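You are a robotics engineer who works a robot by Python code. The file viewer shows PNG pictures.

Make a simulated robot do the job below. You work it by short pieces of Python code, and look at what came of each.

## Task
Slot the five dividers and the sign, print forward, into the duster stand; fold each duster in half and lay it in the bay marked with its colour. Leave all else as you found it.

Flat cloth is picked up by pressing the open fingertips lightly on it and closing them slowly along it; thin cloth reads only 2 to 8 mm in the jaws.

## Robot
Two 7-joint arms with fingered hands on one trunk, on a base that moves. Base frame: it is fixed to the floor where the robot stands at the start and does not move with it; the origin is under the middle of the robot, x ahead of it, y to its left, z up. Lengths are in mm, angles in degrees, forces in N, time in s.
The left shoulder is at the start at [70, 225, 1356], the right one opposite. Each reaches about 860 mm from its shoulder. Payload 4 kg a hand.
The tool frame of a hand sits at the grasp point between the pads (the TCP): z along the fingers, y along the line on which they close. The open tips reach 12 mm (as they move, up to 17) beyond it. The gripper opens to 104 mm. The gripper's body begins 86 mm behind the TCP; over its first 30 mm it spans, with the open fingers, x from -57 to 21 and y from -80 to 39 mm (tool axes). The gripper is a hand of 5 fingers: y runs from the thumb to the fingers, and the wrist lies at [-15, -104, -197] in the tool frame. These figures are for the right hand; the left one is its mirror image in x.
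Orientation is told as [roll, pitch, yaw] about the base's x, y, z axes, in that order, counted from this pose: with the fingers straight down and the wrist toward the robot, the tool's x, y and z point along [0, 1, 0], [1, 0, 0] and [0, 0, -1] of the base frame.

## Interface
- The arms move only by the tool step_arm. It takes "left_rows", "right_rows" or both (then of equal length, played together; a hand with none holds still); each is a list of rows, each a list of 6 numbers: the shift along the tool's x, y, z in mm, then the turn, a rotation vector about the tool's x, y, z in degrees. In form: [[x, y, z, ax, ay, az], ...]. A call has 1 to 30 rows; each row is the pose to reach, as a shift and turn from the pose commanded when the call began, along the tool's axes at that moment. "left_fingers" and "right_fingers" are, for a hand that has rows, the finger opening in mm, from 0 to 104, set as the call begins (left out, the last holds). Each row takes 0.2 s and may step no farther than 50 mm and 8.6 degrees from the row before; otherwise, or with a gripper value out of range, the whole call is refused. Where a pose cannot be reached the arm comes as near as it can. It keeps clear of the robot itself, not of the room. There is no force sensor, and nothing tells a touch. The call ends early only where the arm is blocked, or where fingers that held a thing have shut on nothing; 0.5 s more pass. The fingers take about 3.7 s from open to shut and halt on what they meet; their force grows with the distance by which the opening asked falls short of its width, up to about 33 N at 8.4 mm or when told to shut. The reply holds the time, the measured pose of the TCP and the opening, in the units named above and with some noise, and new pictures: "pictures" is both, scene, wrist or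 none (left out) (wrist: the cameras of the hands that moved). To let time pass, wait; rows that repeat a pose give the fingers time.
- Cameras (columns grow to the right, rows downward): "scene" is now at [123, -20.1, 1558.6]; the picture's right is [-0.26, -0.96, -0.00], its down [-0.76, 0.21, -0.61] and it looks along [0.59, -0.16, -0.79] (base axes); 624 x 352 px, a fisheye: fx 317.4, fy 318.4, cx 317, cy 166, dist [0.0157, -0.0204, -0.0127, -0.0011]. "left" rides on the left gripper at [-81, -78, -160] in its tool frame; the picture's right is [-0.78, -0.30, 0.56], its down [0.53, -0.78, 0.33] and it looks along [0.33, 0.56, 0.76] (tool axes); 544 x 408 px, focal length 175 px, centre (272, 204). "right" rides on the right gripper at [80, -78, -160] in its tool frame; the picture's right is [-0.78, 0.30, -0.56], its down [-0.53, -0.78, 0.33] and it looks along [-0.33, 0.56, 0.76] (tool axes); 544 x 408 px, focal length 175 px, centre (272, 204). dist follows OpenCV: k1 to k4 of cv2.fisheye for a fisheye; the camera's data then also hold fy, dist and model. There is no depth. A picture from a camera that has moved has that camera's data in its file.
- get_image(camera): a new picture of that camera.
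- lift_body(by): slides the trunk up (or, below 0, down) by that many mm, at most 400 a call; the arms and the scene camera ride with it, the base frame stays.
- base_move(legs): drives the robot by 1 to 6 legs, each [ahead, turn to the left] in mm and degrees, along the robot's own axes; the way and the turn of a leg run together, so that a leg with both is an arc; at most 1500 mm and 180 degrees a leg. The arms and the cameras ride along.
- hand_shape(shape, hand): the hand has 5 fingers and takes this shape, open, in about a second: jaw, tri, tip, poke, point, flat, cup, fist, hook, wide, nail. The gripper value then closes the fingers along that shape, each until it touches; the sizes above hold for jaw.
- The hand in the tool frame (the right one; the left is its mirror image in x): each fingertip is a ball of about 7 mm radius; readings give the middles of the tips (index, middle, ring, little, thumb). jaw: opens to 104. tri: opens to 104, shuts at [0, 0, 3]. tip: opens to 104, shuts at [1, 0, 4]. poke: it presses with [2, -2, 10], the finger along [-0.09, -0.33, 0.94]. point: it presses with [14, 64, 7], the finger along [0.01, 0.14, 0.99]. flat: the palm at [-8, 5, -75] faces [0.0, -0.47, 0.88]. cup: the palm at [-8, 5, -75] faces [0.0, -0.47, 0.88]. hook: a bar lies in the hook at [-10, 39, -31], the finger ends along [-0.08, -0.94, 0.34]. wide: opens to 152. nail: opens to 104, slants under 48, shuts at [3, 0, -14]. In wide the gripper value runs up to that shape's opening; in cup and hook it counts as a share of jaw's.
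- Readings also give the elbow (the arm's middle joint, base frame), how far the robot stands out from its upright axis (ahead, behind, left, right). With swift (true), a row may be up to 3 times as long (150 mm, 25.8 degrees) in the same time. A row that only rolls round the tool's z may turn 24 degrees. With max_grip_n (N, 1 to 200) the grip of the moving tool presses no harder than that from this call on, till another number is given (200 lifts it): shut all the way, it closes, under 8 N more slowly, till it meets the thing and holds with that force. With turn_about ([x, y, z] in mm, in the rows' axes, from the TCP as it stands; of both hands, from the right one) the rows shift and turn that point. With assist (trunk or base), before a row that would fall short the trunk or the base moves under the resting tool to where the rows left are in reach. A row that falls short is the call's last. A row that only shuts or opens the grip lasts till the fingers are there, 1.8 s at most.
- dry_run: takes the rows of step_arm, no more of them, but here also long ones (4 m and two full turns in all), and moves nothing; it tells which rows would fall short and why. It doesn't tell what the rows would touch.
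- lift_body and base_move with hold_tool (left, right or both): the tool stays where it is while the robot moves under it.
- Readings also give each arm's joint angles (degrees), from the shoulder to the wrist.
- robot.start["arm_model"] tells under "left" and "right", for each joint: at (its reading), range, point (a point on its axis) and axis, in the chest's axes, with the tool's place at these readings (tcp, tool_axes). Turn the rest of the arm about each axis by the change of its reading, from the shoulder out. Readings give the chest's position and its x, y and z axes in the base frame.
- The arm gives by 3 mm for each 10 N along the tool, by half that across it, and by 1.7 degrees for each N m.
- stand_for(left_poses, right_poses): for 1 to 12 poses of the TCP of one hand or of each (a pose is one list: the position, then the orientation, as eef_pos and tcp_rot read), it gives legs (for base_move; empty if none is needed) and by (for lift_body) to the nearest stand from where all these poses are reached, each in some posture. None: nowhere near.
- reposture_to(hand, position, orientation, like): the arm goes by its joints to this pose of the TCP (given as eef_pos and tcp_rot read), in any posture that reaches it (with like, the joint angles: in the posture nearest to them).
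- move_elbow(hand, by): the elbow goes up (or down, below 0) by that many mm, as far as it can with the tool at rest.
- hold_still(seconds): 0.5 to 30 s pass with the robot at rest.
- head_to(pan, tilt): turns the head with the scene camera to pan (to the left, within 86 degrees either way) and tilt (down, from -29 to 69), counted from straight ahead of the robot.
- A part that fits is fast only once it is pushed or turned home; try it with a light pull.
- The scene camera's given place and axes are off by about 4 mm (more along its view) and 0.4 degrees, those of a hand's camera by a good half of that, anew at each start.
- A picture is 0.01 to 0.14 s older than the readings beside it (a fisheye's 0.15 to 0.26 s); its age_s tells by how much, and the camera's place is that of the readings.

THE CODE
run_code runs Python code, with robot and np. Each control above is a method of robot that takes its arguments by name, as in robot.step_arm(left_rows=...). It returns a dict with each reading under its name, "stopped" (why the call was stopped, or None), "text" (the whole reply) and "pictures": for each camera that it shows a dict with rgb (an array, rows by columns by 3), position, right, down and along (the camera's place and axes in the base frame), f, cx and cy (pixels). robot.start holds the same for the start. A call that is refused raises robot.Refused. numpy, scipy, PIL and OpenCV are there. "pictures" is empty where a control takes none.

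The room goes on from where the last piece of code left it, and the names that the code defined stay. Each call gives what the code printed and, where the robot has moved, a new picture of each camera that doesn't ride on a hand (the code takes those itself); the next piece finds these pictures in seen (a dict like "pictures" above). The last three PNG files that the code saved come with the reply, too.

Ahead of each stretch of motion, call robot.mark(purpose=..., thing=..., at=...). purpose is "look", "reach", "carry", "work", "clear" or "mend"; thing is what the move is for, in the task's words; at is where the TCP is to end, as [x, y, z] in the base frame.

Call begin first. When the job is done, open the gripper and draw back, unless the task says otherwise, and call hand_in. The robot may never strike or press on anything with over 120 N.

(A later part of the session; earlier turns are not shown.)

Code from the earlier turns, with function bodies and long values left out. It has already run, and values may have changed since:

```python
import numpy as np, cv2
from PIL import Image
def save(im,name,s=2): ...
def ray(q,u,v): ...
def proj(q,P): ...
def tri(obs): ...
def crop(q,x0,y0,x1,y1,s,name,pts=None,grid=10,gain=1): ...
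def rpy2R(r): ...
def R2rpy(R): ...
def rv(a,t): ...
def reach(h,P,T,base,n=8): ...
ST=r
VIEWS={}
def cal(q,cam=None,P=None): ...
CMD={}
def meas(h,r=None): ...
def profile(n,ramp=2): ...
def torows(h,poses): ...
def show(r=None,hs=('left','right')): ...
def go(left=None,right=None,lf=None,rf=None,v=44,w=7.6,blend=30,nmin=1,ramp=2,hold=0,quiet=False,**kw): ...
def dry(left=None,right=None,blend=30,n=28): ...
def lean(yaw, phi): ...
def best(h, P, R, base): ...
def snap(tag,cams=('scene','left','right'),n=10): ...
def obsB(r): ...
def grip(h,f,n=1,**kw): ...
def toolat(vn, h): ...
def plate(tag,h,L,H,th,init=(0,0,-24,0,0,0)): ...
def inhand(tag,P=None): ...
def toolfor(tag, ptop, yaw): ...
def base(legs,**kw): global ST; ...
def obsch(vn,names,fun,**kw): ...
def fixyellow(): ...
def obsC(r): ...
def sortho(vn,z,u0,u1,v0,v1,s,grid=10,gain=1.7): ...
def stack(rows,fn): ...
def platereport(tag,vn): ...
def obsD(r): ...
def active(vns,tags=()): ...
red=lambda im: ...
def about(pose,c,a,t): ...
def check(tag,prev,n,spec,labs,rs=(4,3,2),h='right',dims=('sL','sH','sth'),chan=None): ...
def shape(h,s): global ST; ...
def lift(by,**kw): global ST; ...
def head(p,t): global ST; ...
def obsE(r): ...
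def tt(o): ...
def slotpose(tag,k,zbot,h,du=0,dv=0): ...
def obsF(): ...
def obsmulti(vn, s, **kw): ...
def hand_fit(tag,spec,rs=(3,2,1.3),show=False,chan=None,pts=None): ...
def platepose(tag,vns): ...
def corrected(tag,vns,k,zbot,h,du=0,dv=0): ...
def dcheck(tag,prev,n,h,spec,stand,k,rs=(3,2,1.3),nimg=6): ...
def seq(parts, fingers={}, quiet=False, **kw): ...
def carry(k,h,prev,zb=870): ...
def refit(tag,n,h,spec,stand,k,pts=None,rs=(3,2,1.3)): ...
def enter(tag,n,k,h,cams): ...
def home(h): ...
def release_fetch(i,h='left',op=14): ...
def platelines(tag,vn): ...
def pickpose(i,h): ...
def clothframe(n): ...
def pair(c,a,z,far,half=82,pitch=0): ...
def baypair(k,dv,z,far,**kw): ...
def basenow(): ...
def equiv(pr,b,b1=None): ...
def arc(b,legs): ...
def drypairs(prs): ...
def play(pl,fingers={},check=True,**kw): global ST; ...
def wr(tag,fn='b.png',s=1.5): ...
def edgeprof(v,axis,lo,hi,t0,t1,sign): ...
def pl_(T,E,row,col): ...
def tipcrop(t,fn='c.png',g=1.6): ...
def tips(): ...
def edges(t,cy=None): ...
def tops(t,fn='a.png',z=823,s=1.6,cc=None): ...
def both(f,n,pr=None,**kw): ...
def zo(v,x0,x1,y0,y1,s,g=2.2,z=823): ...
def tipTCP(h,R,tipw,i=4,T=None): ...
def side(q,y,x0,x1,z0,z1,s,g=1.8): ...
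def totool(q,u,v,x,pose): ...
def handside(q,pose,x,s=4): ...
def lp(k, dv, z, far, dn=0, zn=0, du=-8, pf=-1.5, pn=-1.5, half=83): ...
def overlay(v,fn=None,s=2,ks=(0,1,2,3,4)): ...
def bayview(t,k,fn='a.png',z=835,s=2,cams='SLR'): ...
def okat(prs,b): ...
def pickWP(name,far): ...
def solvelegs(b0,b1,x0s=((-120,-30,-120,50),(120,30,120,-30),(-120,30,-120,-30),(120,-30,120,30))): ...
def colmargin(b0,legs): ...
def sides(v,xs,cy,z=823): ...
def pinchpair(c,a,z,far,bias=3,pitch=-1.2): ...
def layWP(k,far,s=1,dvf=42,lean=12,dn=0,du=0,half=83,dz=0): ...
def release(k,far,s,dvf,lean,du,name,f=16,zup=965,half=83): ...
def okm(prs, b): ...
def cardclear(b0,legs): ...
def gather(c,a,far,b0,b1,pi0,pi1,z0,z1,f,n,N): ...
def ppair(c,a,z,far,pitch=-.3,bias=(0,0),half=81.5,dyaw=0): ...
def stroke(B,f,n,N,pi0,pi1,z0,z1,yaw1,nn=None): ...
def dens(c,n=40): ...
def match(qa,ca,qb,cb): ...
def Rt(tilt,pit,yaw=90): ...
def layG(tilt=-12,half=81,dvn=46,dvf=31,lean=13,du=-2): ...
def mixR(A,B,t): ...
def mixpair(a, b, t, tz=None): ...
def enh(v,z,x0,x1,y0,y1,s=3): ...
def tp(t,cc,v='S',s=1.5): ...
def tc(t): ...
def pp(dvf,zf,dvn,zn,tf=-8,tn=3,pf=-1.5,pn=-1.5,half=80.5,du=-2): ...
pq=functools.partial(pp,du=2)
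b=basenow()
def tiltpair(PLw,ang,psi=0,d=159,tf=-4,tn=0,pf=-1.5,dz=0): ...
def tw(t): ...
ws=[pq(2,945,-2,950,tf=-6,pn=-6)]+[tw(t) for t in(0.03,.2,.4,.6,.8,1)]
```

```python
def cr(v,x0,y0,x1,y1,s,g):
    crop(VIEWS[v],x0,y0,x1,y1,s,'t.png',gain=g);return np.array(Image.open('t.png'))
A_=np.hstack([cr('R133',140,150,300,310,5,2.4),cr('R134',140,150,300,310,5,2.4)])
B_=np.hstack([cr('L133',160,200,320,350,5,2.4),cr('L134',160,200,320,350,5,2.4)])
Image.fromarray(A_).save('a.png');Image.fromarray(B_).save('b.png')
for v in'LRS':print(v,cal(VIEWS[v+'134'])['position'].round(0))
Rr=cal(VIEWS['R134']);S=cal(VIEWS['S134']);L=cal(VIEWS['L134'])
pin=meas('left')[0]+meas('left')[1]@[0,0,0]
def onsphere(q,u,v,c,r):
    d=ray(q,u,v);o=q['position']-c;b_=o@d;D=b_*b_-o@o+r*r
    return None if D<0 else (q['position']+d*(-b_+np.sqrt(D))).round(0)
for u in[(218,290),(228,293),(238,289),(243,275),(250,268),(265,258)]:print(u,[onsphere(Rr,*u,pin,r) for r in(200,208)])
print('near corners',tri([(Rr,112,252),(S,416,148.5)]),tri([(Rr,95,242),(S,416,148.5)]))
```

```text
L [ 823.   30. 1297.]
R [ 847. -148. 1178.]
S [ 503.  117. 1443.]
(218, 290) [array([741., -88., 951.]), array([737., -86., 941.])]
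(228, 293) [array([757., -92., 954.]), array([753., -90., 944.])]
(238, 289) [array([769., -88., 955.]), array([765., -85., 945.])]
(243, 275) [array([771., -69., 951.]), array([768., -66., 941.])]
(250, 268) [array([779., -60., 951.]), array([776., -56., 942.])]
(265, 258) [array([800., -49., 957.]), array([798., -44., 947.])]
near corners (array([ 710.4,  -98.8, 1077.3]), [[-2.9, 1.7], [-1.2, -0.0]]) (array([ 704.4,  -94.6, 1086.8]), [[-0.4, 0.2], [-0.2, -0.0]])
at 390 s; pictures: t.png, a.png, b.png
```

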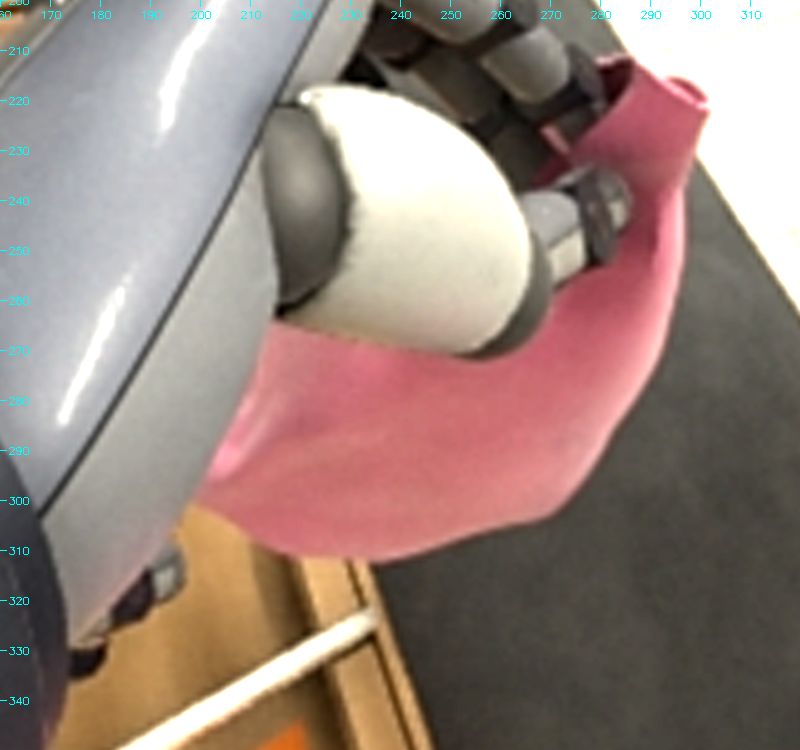

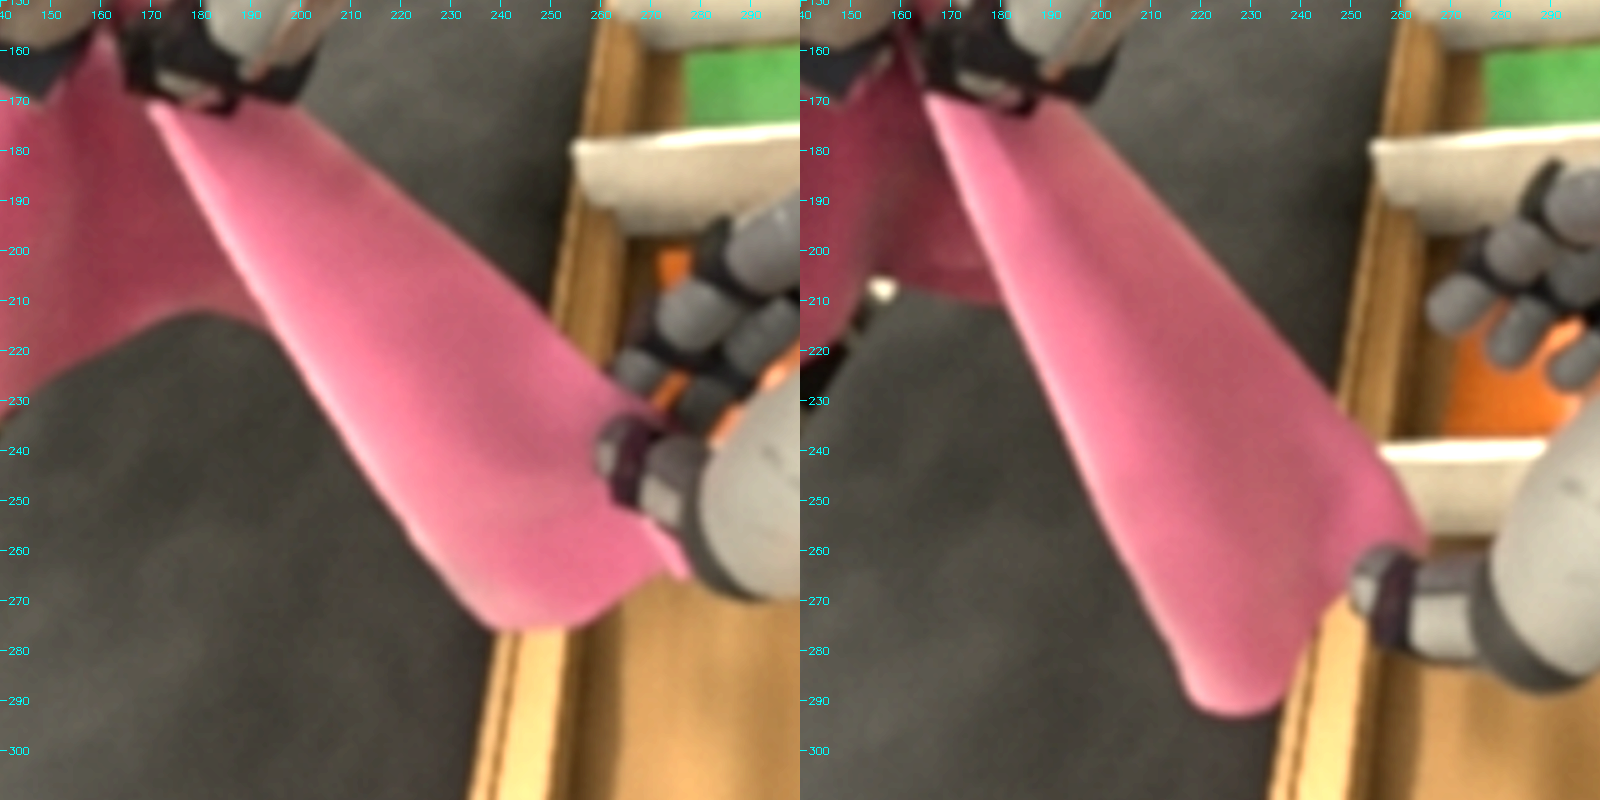

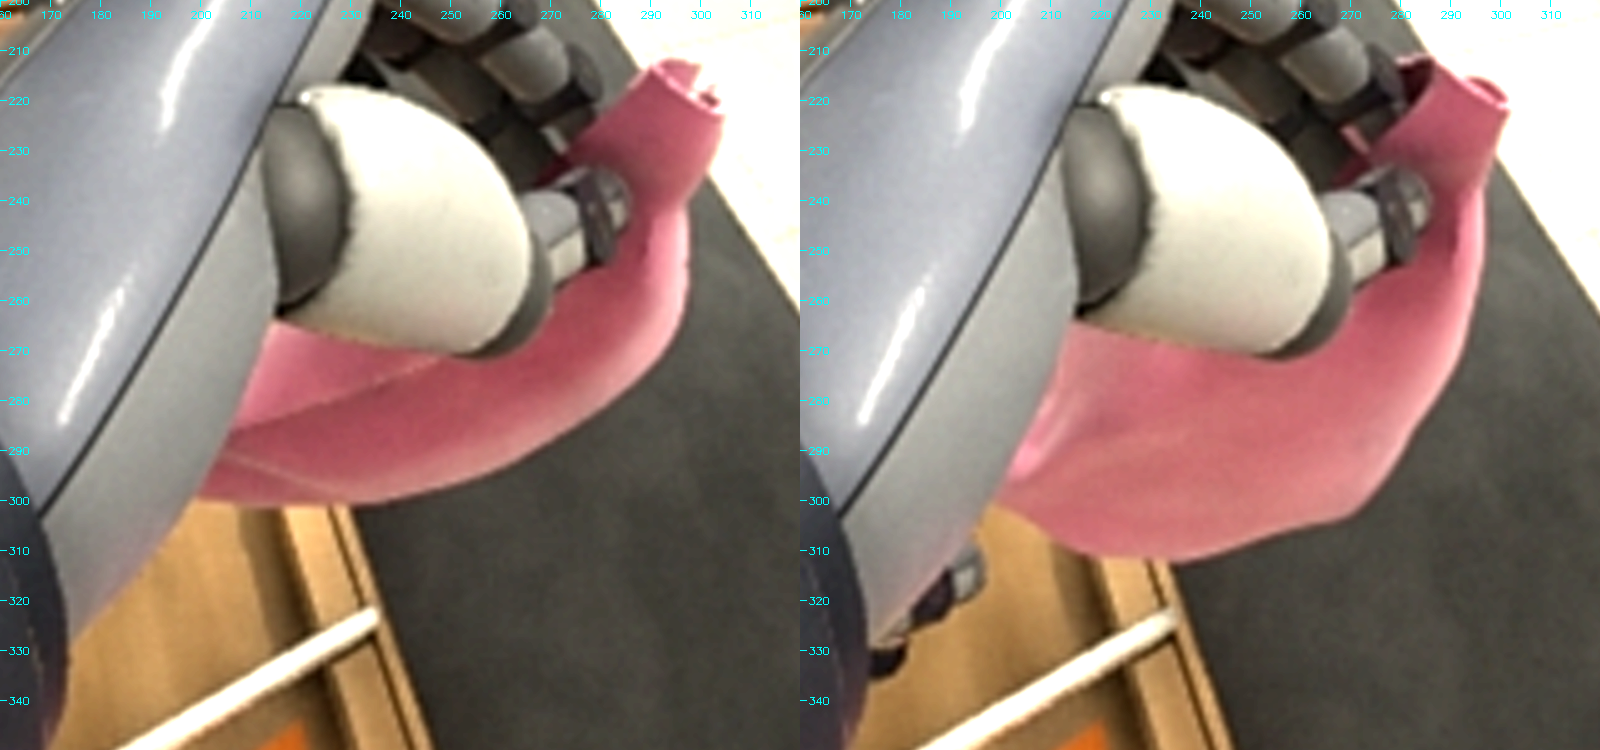

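```python
for u in[(200,300),(210,306),(220,310),(232,312),(245,309),(258,305),(270,303),(282,285),(293,268)]:
    d=ray(L,*u);o=L['position']-pin;t=-(o@d);print(u,'closest',np.linalg.norm(o+d*t).round(0),[None if p is None else p.tolist() for p in[onsphere(L,*u,pin,r) for r in(150,180,207,235)]])
print('S')
for u in[(365,126),(352,148),(340,185),(343,208),(355,212),(372,208),(386,200),(395,182),(405,167)]:
    print(u,[None if p is None else p.tolist() for p in[onsphere(S,*u,pin,r) for r in(130,160,207,235)]])
print('R right-layer long edge')
for u in[(112,252),(130,228),(147,217),(155,205),(168,209),(182,211)]:
    print(u,[None if p is None else p.tolist() for p in[onsphere(Rr,*u,pin,r) for r in(110,130,160)]])
crop(VIEWS['L134'],170,240,300,340,10,'a.png',gain=2.0)
im=VIEWS['R134']['rgb'].astype(np.float32);g=im[...,0];g=np.clip((g/(cv2.GaussianBlur(g,(0,0),6)+2)-1)*900+128,0,255).astype(np.uint8)
crop(np.dstack([g]*3),140,150,300,310,6,'b.png')
```

```text
(200, 300) closest 90.0 [[801.0, -29.0, 1012.0], [798.0, -37.0, 977.0], [796.0, -43.0, 948.0], [794.0, -49.0, 918.0]]
(210, 306) closest 87.0 [[791.0, -17.0, 1007.0], [787.0, -23.0, 973.0], [784.0, -28.0, 943.0], [780.0, -33.0, 913.0]]
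(220, 310) closest 84.0 [[779.0, -7.0, 1004.0], [774.0, -12.0, 970.0], [770.0, -16.0, 940.0], [766.0, -19.0, 910.0]]
(232, 312) closest 80.0 [[765.0, 2.0, 1001.0], [758.0, -1.0, 967.0], [752.0, -4.0, 938.0], [746.0, -7.0, 909.0]]
(245, 309) closest 73.0 [[745.0, 6.0, 998.0], [737.0, 4.0, 965.0], [729.0, 1.0, 937.0], [722.0, -1.0, 909.0]]
(258, 305) closest 67.0 [[724.0, 10.0, 997.0], [714.0, 8.0, 966.0], [705.0, 6.0, 939.0], [696.0, 4.0, 911.0]]
(270, 303) closest 63.0 [[706.0, 16.0, 1000.0], [694.0, 15.0, 970.0], [684.0, 13.0, 943.0], [673.0, 12.0, 916.0]]
(282, 285) closest 48.0 [[675.0, 1.0, 1004.0], [661.0, -1.0, 976.0], [648.0, -4.0, 951.0], [636.0, -6.0, 926.0]]
(293, 268) closest 36.0 [[646.0, -14.0, 1015.0], [630.0, -18.0, 989.0], [615.0, -22.0, 966.0], [600.0, -25.0, 942.0]]
S
(365, 126) [[799.0, -61.0, 1039.0], [816.0, -71.0, 1017.0], [842.0, -87.0, 981.0], [858.0, -96.0, 959.0]]
(352, 148) [[775.0, -30.0, 1022.0], [792.0, -39.0, 997.0], [817.0, -52.0, 958.0], [832.0, -60.0, 934.0]]
(340, 185) [[718.0, 12.0, 1019.0], [735.0, 4.0, 986.0], [759.0, -7.0, 939.0], [772.0, -14.0, 912.0]]
(343, 208) [[673.0, 26.0, 1036.0], [692.0, 16.0, 992.0], [714.0, 3.0, 938.0], [727.0, -3.0, 908.0]]
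(355, 212) [[662.0, 11.0, 1036.0], [679.0, -0.0, 991.0], [701.0, -14.0, 937.0], [712.0, -22.0, 907.0]]
(372, 208) [[663.0, -16.0, 1028.0], [678.0, -29.0, 989.0], [698.0, -46.0, 937.0], [709.0, -55.0, 908.0]]
(386, 200) [[669.0, -43.0, 1025.0], [683.0, -56.0, 989.0], [703.0, -75.0, 941.0], [713.0, -85.0, 913.0]]
(395, 182) [[694.0, -70.0, 1022.0], [708.0, -84.0, 992.0], [728.0, -103.0, 948.0], [739.0, -114.0, 923.0]]
(405, 167) [[710.0, -94.0, 1029.0], [724.0, -108.0, 1002.0], [744.0, -129.0, 961.0], [756.0, -142.0, 937.0]]
R right-layer long edge
(112, 252) [[684.0, -87.0, 1057.0], [661.0, -78.0, 1039.0], [631.0, -67.0, 1017.0]]
(130, 228) [[673.0, -56.0, 1048.0], [654.0, -46.0, 1034.0], [628.0, -32.0, 1014.0]]
(147, 217) [[678.0, -38.0, 1042.0], [661.0, -26.0, 1028.0], [637.0, -11.0, 1009.0]]
(155, 205) [[678.0, -20.0, 1042.0], [663.0, -8.0, 1030.0], [640.0, 9.0, 1012.0]]
(168, 209) [[693.0, -22.0, 1037.0], [678.0, -10.0, 1022.0], [656.0, 8.0, 1002.0]]
(182, 211) [[710.0, -23.0, 1033.0], [695.0, -10.0, 1017.0], [674.0, 9.0, 995.0]]
at 390 s; pictures: a.png, b.png
```

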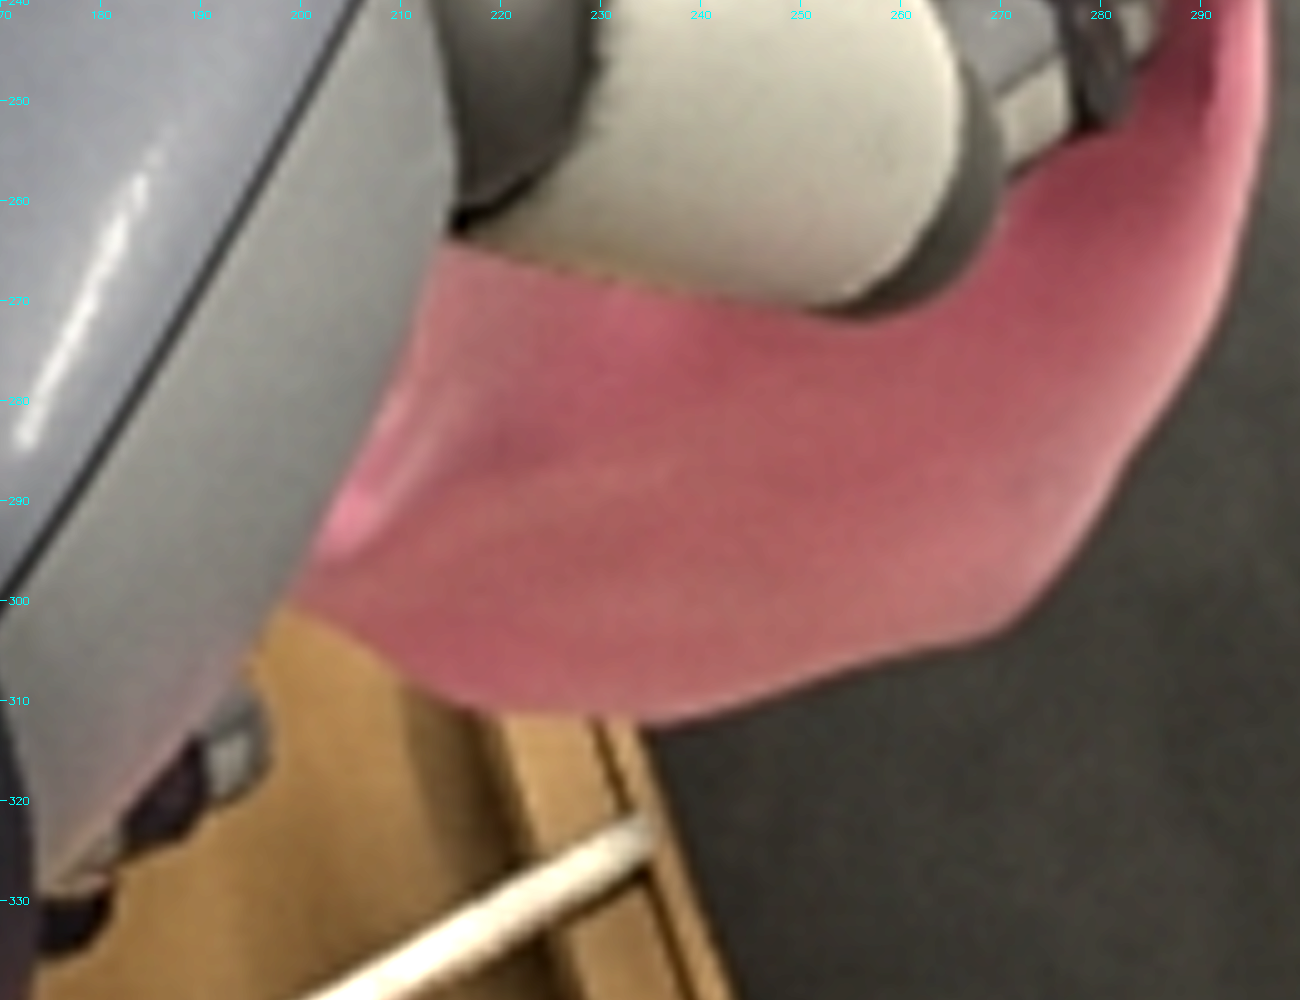

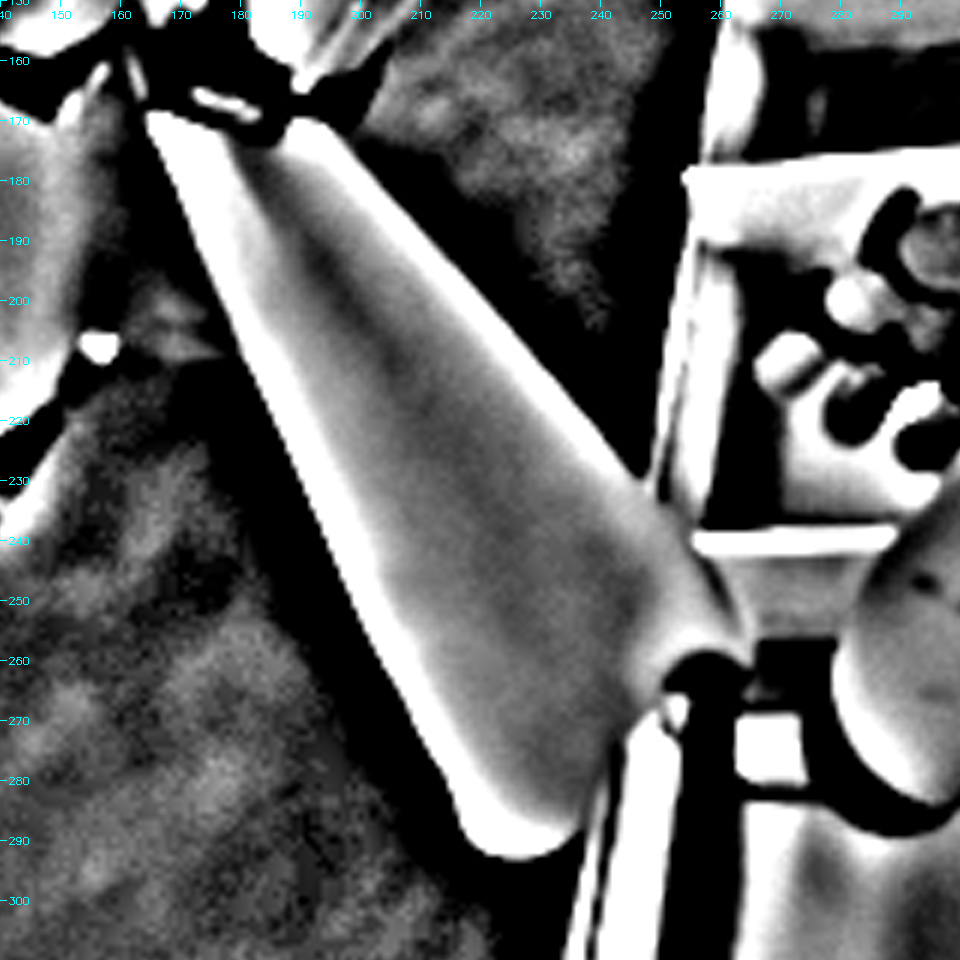

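```python
for u in[(248,233),(240,225),(232,216)]:print(u,[onsphere(Rr,*u,pin,r).tolist() for r in(150,165)])
def unit(v):v=np.array(v,float);return v/np.linalg.norm(v)
rh=unit(np.array([785,-43,988])-pin)
def mkR(az,extra):
    c_=np.array([np.cos(np.radians(az)),np.sin(np.radians(az)),0]);c_=unit(c_-rh*(c_@rh))
    R=np.array([-rh,c_,np.cross(-rh,c_)]).T
    return R@rv([0,1,0],extra)
Rq=mkR(58,-12);print(Rq.round(2),R2rpy(Rq))
Pq=tipTCP('right',Rq,[764,-64,985],T=[0,-28.5,3]);Ppre=Pq-Rq[:,2]*18
print(Pq,Ppre,reach('right',Pq,Rq,basenow(),n=6),robot.dry_run(right_rows=torows('right',[(Ppre,Rq),(Pq,Rq)]))['text'])
```

```text
(248, 233) [[787.0, -39.0, 1005.0], [780.0, -27.0, 986.0]]
(240, 225) [[772.0, -23.0, 1000.0], [765.0, -11.0, 983.0]]
(232, 216) [[757.0, -6.0, 997.0], [750.0, 6.0, 983.0]]
[[-0.52  0.49 -0.7 ]
 [ 0.18  0.86  0.47]
 [ 0.84  0.12 -0.54]] [57.2608721  -6.92252585 60.61302269]
[779.98592947 -40.75690269 990.04564032] [792.60253358 -49.2087758  999.70934259] (24, array([ 42.,  38., -44.,  82., 122., -91., -22.])) every row is in reach
right fingertips at the last pose, as now bent (base frame): [[790.0, -10.0, 997.0], [799.0, -13.0, 982.0], [811.0, -17.0, 970.0], [827.0, -24.0, 965.0], [762.0, -68.0, 984.0]]
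at 390 s; pictures: scene
```

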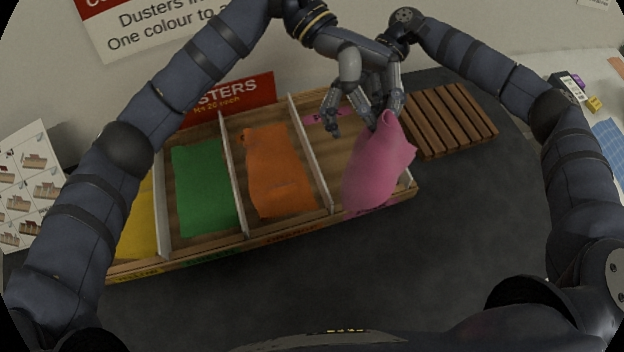

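```python
Ps=Pq-Rq[:,2]*10
robot.mark(purpose='mend',thing='pink duster',at=Pq.round(0).tolist())
go(right=[(Pq-Rq[:,2]*26,mixR(CMD['right'][1],Rq,.8)),(Ps,Rq)],rf=42,v=8,w=4,ramp=2,blend=10);tips()
snap(135);wr(135);crop(VIEWS['S135'],300,60,460,230,6,'a.png',gain=1.7)
Rr5=cal(VIEWS['R135'])
crop(VIEWS['R135'],130,130,330,340,5.5,'c.png',gain=2.2,pts=[proj(Rr5,np.array(p,float)) for p in[(785,-43,988),(768,-53,983),(761,-60,983),(759,-75,986),(749,-79,985),(799,-46,952),(778,-58,946),(770,-67,946),(767,-86,950),(755,-91,949),(739,-87,946)]])
```

```text
right [786.7, -46.0, 995.4] [57.3, -6.9, 60.8] open 41.3 q [61.1, 45.0, -74.8, 80.3, 141.3, -79.9, -32.5] elb [596.0, -339.0, 1131.0] err [-0.3 -0.5 -0. ]
t 391.4 chest [388.5, 149.1, 1245.8] stopped None
left open 5.6 tool [[-5.4, 7.9, 4.6], [10.5, 8.0, 1.6], [27.7, 5.2, 0.6], [42.7, 6.8, -12.1], [0.1, -4.9, 0.9]] bottom z [1136.5 1125.2 1111.6 1106.6 1134. ]
right open 41.3 tool [[5.3, 28.5, 4.4], [-11.3, 28.1, 4.1], [-29.1, 29.0, -0.3], [-43.1, 31.1, -12.3], [-0.4, -29.8, 3.4]] bottom z [993.9 980.1 967.7 962.7 982.7]
at 392 s; pictures: scene, b.png, a.png, c.png
```

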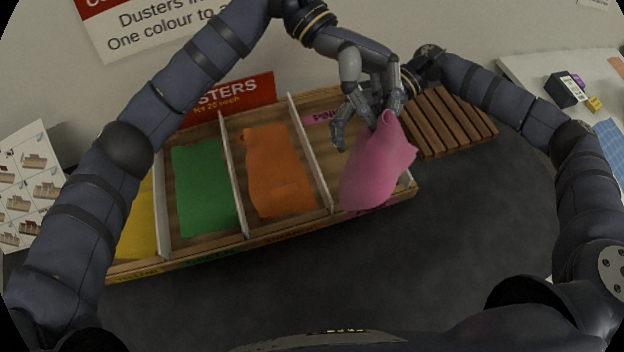

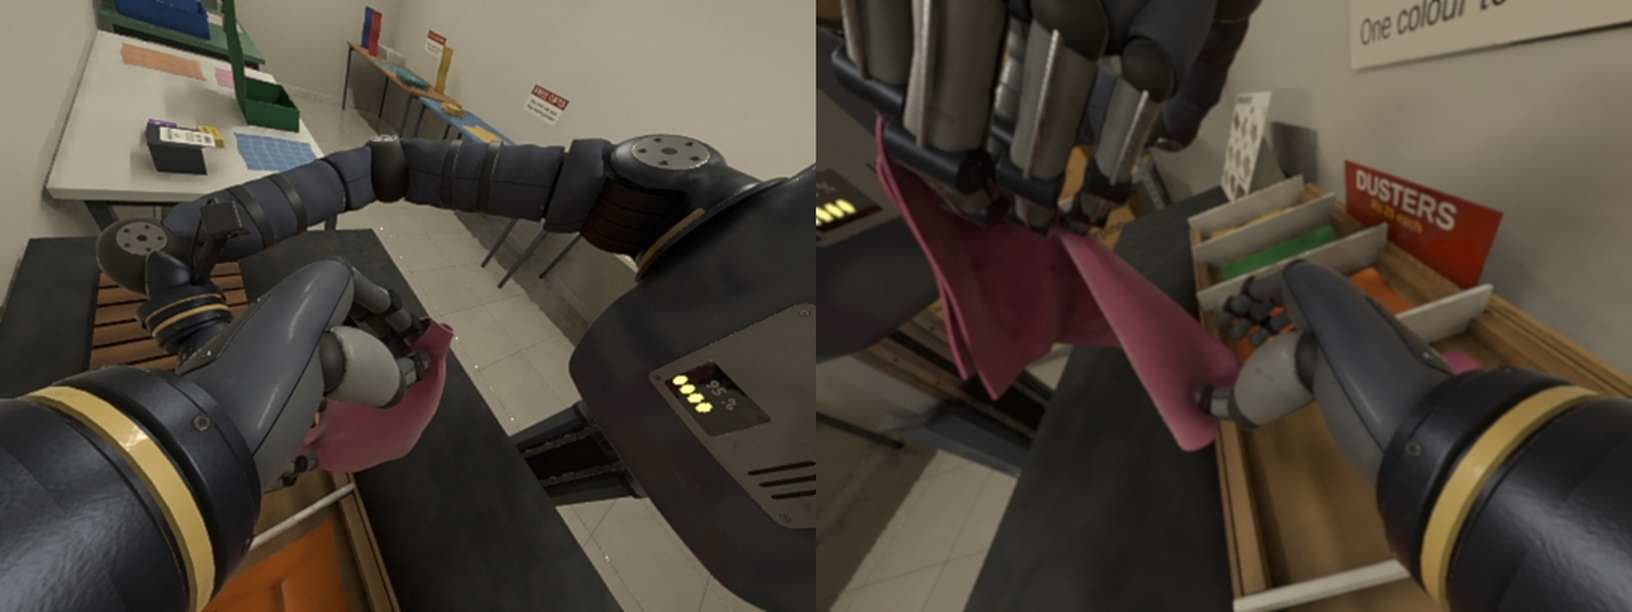

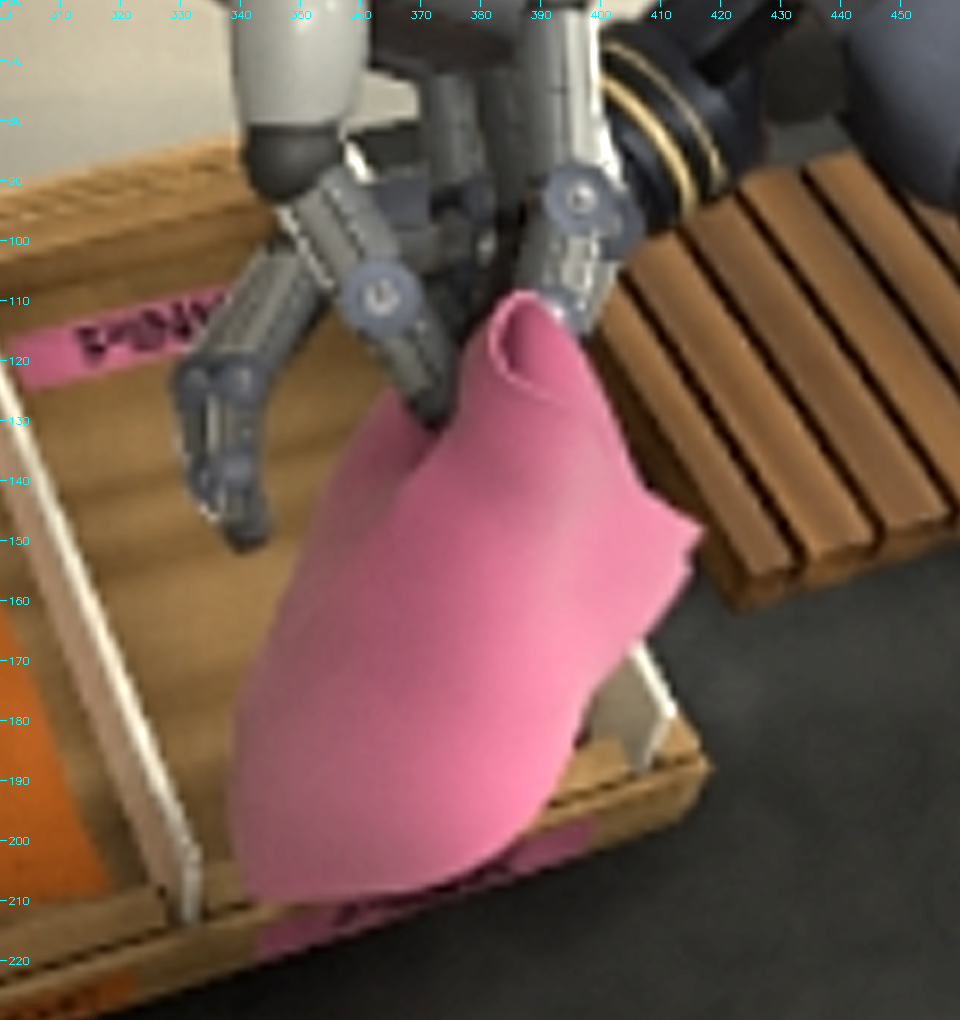

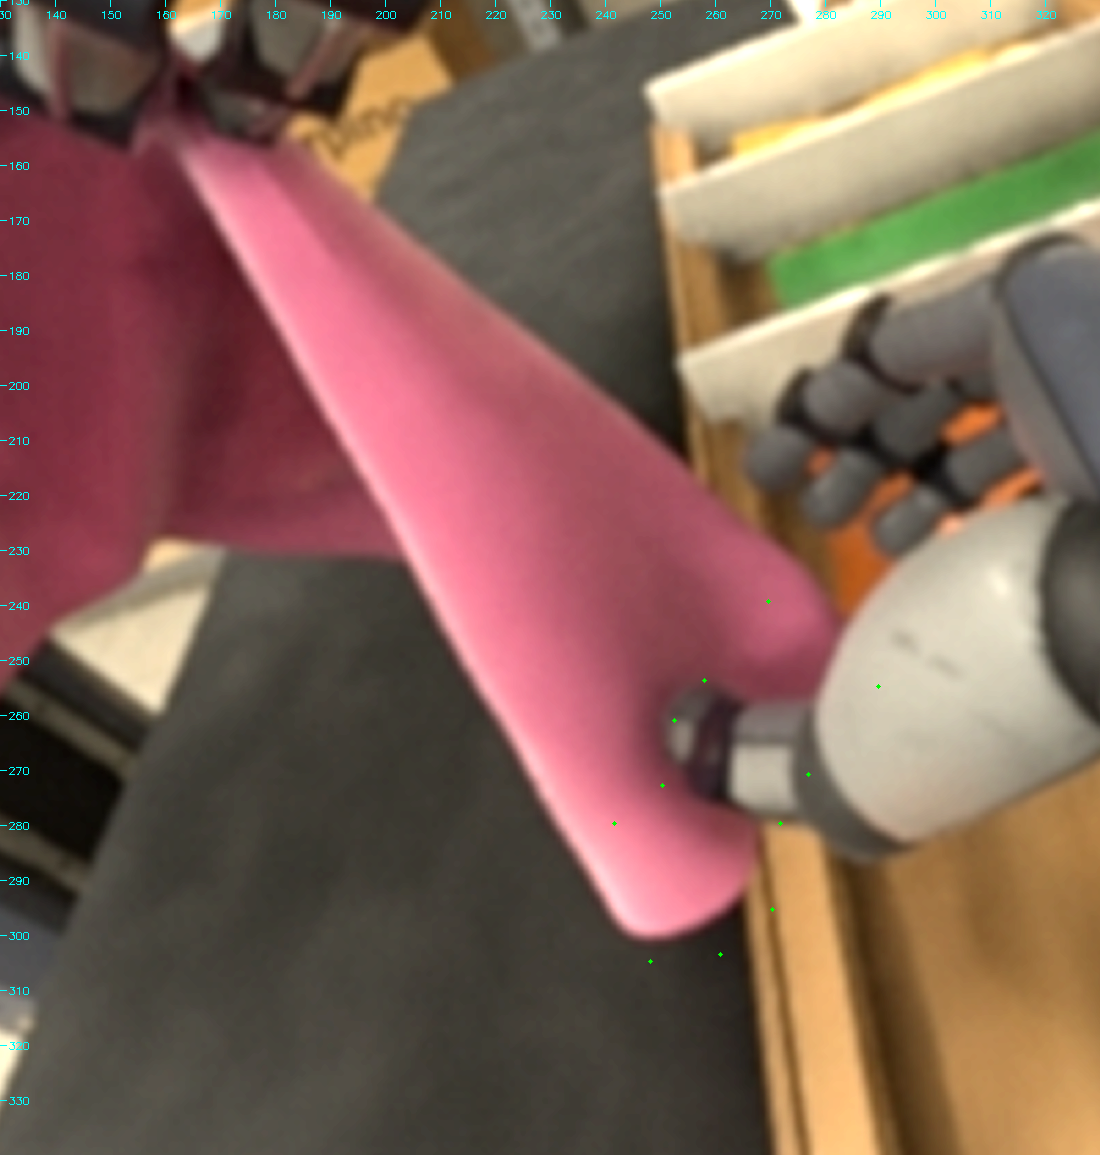

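```python
L5=cal(VIEWS['L135']);p,R=meas('right');Tw=p+np.array(ST['right_fingertips'])@R.T;print(Tw.round(1))
crop(VIEWS['L135'],170,240,300,340,10,'a.png',gain=2.0,pts=[proj(L5,t) for t in Tw])
for u in[(255,213),(262,222),(270,230),(277,238),(282,246)]:print('R',u,[onsphere(Rr5,*u,pin,r).tolist() for r in(155,165,180)])
for u in[(243,298),(249,300),(258,298),(265,292),(268,280)]:print('Rhem',u,[onsphere(Rr5,*u,pin,r).tolist() for r in(195,204)])
```

```text
[[ 794.6  -18.3 1000.9]
 [ 803.3  -21.7  987.1]
 [ 816.1  -26.1  974.7]
 [ 832.9  -32.4  969.7]
 [ 770.1  -70.3  989.7]]
R (255, 213) [[774.0, -1.0, 997.0], [771.0, 10.0, 988.0], [767.0, 25.0, 976.0]]
R (262, 222) [[782.0, -22.0, 998.0], [779.0, -11.0, 987.0], [775.0, 5.0, 972.0]]
R (270, 230) [[790.0, -42.0, 1002.0], [788.0, -30.0, 989.0], [784.0, -15.0, 972.0]]
R (277, 238) [[797.0, -62.0, 1008.0], [795.0, -49.0, 993.0], [791.0, -33.0, 974.0]]
R (282, 246) [[801.0, -78.0, 1015.0], [799.0, -65.0, 998.0], [796.0, -49.0, 977.0]]
Rhem (243, 298) [[736.0, -82.0, 954.0], [731.0, -77.0, 943.0]]
Rhem (249, 300) [[744.0, -87.0, 956.0], [740.0, -82.0, 945.0]]
Rhem (258, 298) [[755.0, -89.0, 958.0], [751.0, -83.0, 946.0]]
Rhem (265, 292) [[764.0, -85.0, 958.0], [760.0, -79.0, 947.0]]
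Rhem (268, 280) [[768.0, -72.0, 956.0], [765.0, -65.0, 945.0]]
at 392 s; pictures: a.png
```

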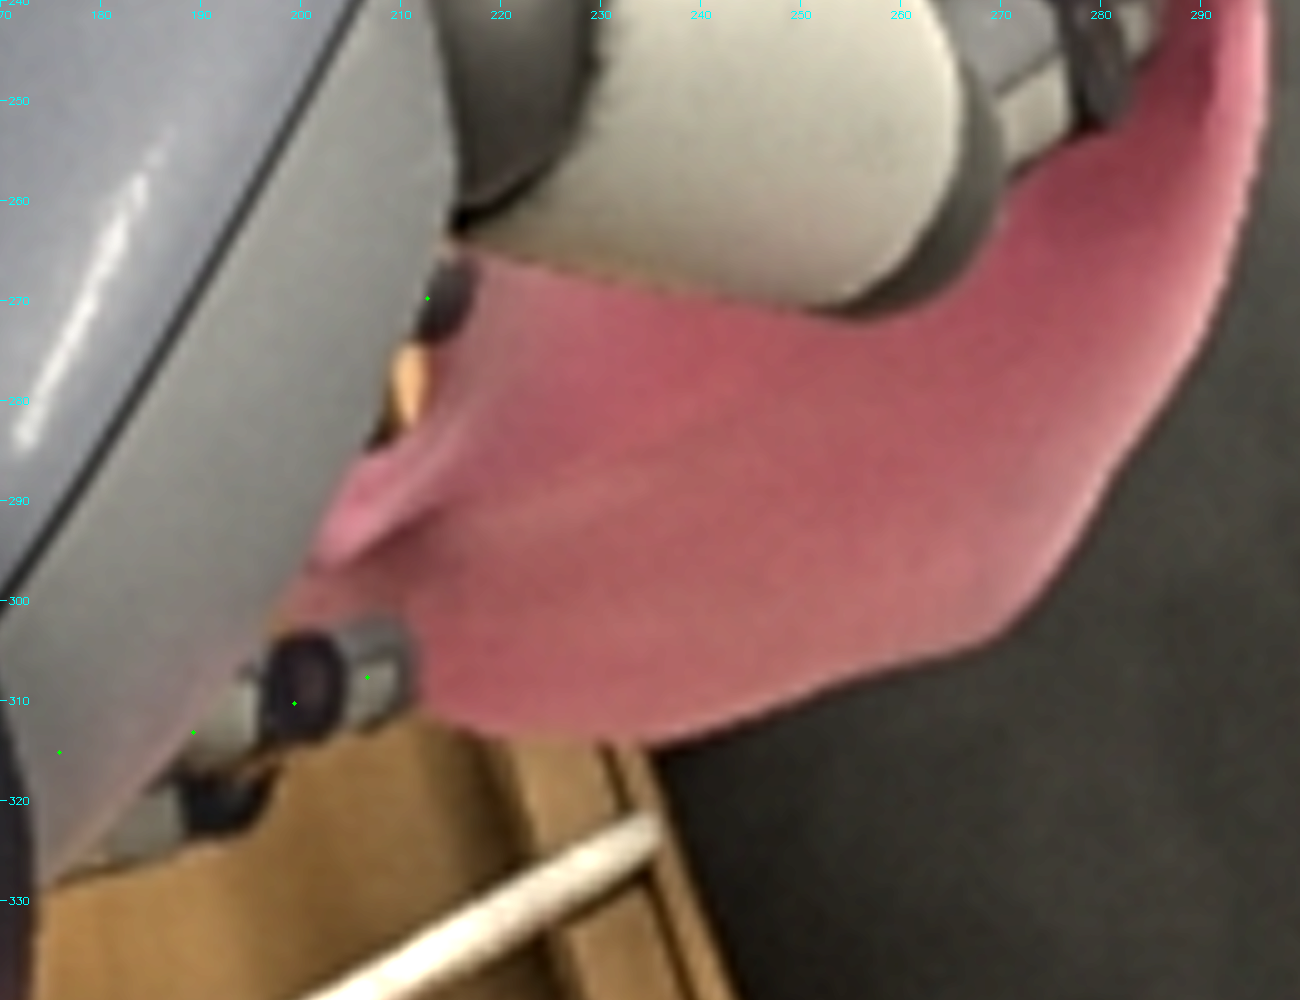

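```python
th=np.array([769.5,-70,989.5])
rows=[]
for i in range(8):
    t=min(1,(i+1)/3);u=min(1,(i+1)/6.5)
    R=mkR(58+9*t,-12+5*t);o=42+(14-42)*u
    rows.append((tipTCP('right',R,th+np.array([0,4,0])*u,T=[0,-(o/2+8),3]),R))
play({'right':rows},{'right':14},max_grip_n=6);show(hs=('right',));tips()
snap(136);L6=cal(VIEWS['L136']);p,R=meas('right');Tw=p+np.array(ST['right_fingertips'])@R.T;print(Tw.round(1))
crop(VIEWS['L136'],170,240,300,340,10,'a.png',gain=2.0,pts=[proj(L6,t) for t in Tw])
crop(VIEWS['R136'],130,130,330,340,5.5,'c.png',gain=2.2)
```

```text
right [777.5, -53.3, 991.8] [61.6, -4.0, 68.3] open 16.1 q [62.4, 40.4, -76.5, 73.7, 141.2, -90.2, -32.4] elb [617.0, -321.0, 1128.0] err [ 0.1 -0.2 -0.1]
t 393.7 chest [388.7, 149.2, 1245.8] stopped None
left open 5.6 tool [[-5.4, 7.9, 4.6], [10.5, 8.0, 1.6], [27.7, 5.2, 0.6], [42.7, 6.8, -12.1], [0.1, -4.9, 0.9]] bottom z [1136.4 1125.1 1111.5 1106.5 1133.9]
right open 16.1 tool [[6.1, 10.6, 2.4], [-10.5, 14.2, 2.9], [-28.4, 11.2, -0.3], [-43.4, 12.6, -12.3], [1.2, -8.2, 0.2]] bottom z [989.8 975.2 960.8 953.4 985.2]
[[776.6 -41.9 996.8]
 [785.3 -40.4 982.2]
 [795.1 -46.4 967.8]
 [812.2 -51.2 960.4]
 [773.8 -60.7 992.2]]
at 394 s; pictures: scene, a.png, c.png
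```

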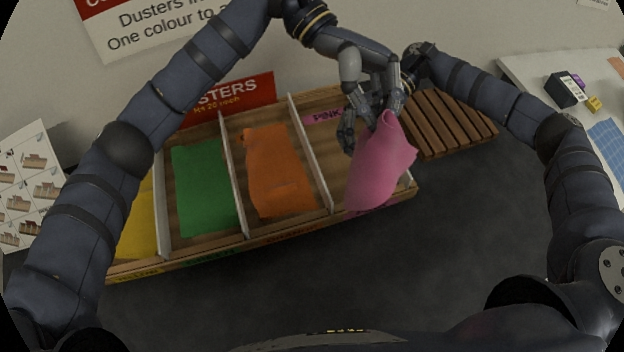

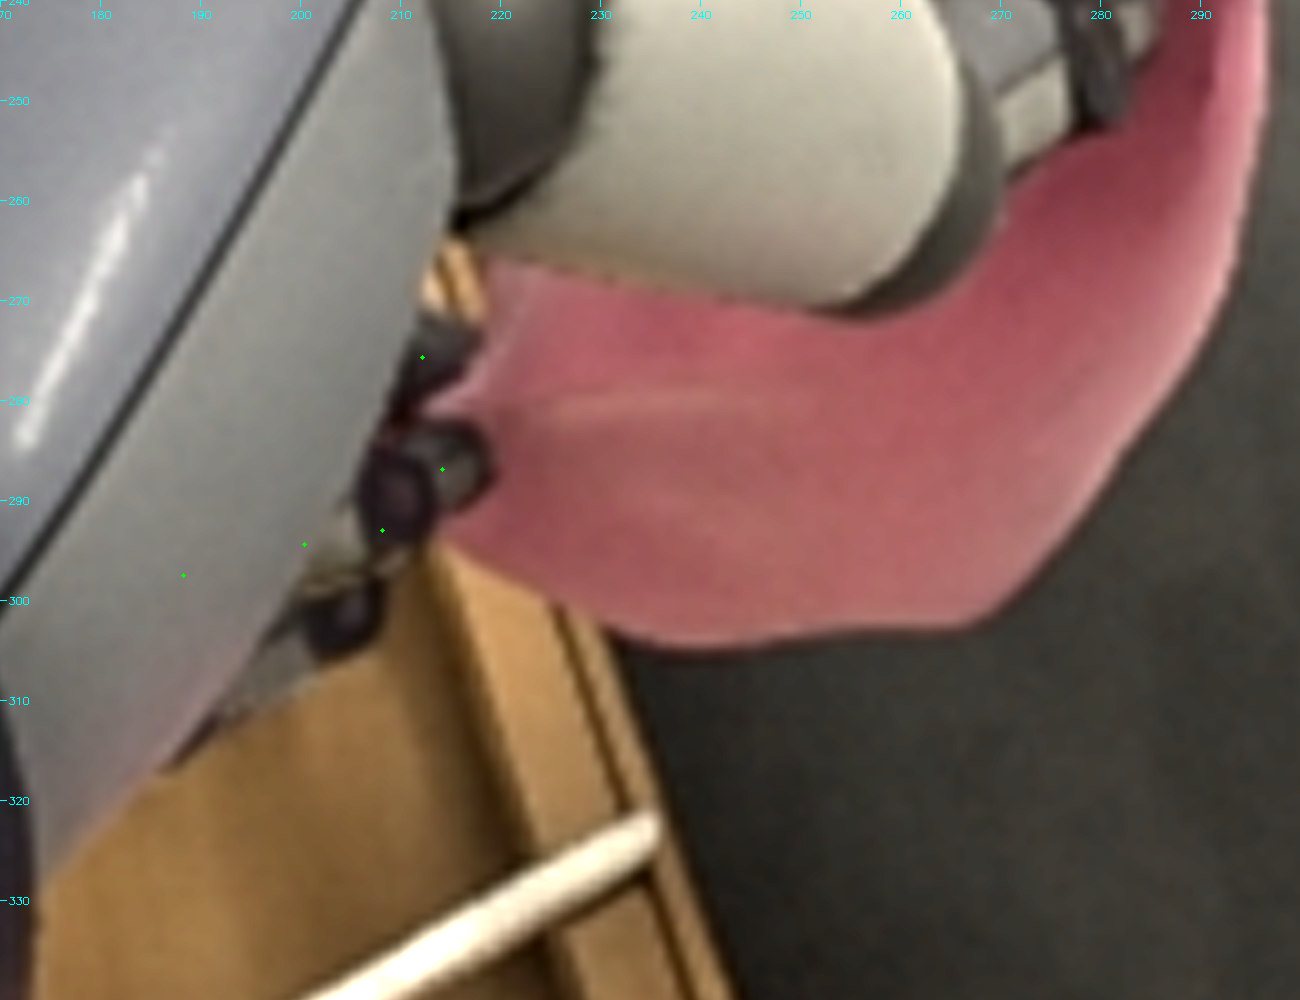

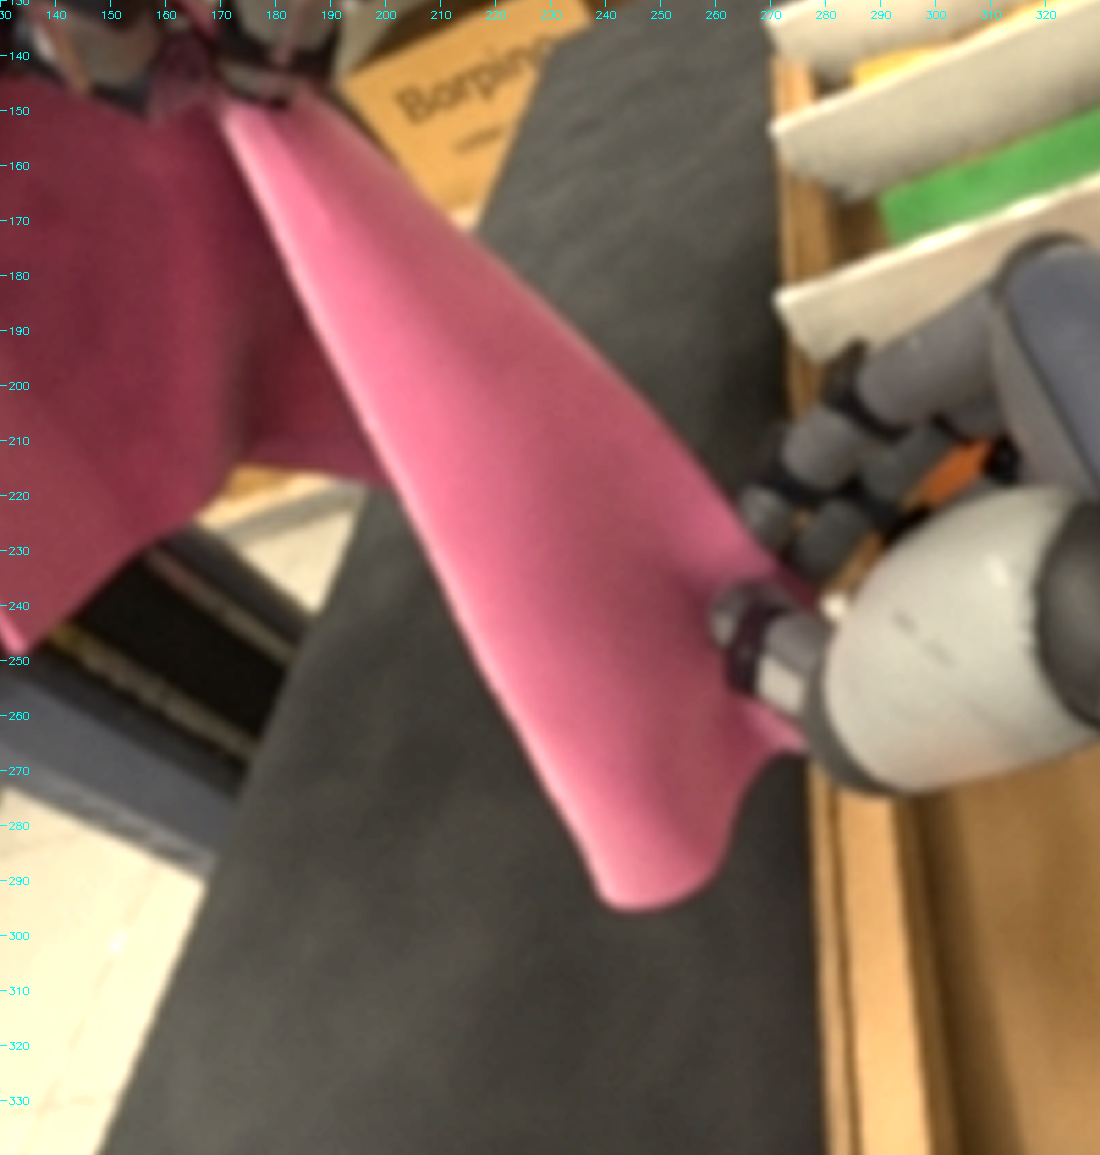

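```python
import inspect
snap(137)
wr(137,'b.png'); tipcrop(137,'c.png')
Image.fromarray(VIEWS['S137']['rgb']).resize((1560,880),Image.LANCZOS).save('a.png')
show(); tips(); print(rh); print(CMD)
```

```text
left [724.9, -30.5, 1141.5] [-55.0, -0.5, -100.3] open 5.6 q [67.2, 3.6, -56.6, 78.3, 118.7, -89.4, 3.6] elb [801.0, 310.0, 1128.0] err [-0.1 -0.5 -0.5]
right [777.5, -53.3, 991.8] [61.6, -4.0, 68.3] open 16.1 q [62.4, 40.4, -76.5, 73.7, 141.2, -90.2, -32.4] elb [617.0, -321.0, 1128.0] err [ 0.1 -0.2 -0.1]
t 393.7 chest [388.7, 149.2, 1245.8] stopped None
left open 5.6 tool [[-5.4, 7.9, 4.6], [10.5, 8.0, 1.6], [27.7, 5.2, 0.6], [42.7, 6.8, -12.1], [0.1, -4.9, 0.9]] bottom z [1136.4 1125.1 1111.5 1106.5 1133.9]
right open 16.1 tool [[6.1, 10.6, 2.4], [-10.5, 14.2, 2.9], [-28.4, 11.2, -0.3], [-43.4, 12.6, -12.3], [1.2, -8.2, 0.2]] bottom z [989.8 975.2 960.8 953.4 985.2]
[ 0.36385916 -0.07555215 -0.92838483]
{'left': (array([ 725.,  -30., 1142.]), array([[ 0.5628354 , -0.18196393, -0.80629116],
       [-0.11071287, -0.98327372,  0.14462174],
       [-0.81912085,  0.00786857, -0.57356701]])), 'right': (array([777.39740238, -53.12871906, 991.94154922]), array([[-0.46557019,  0.36527043, -0.80611532],
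       [ 0.11931401,  0.92844355,  0.35179077],
       [ 0.87693133,  0.06760244, -0.47583752]]))}
at 394 s; pictures: b.png, c.png, a.png
```

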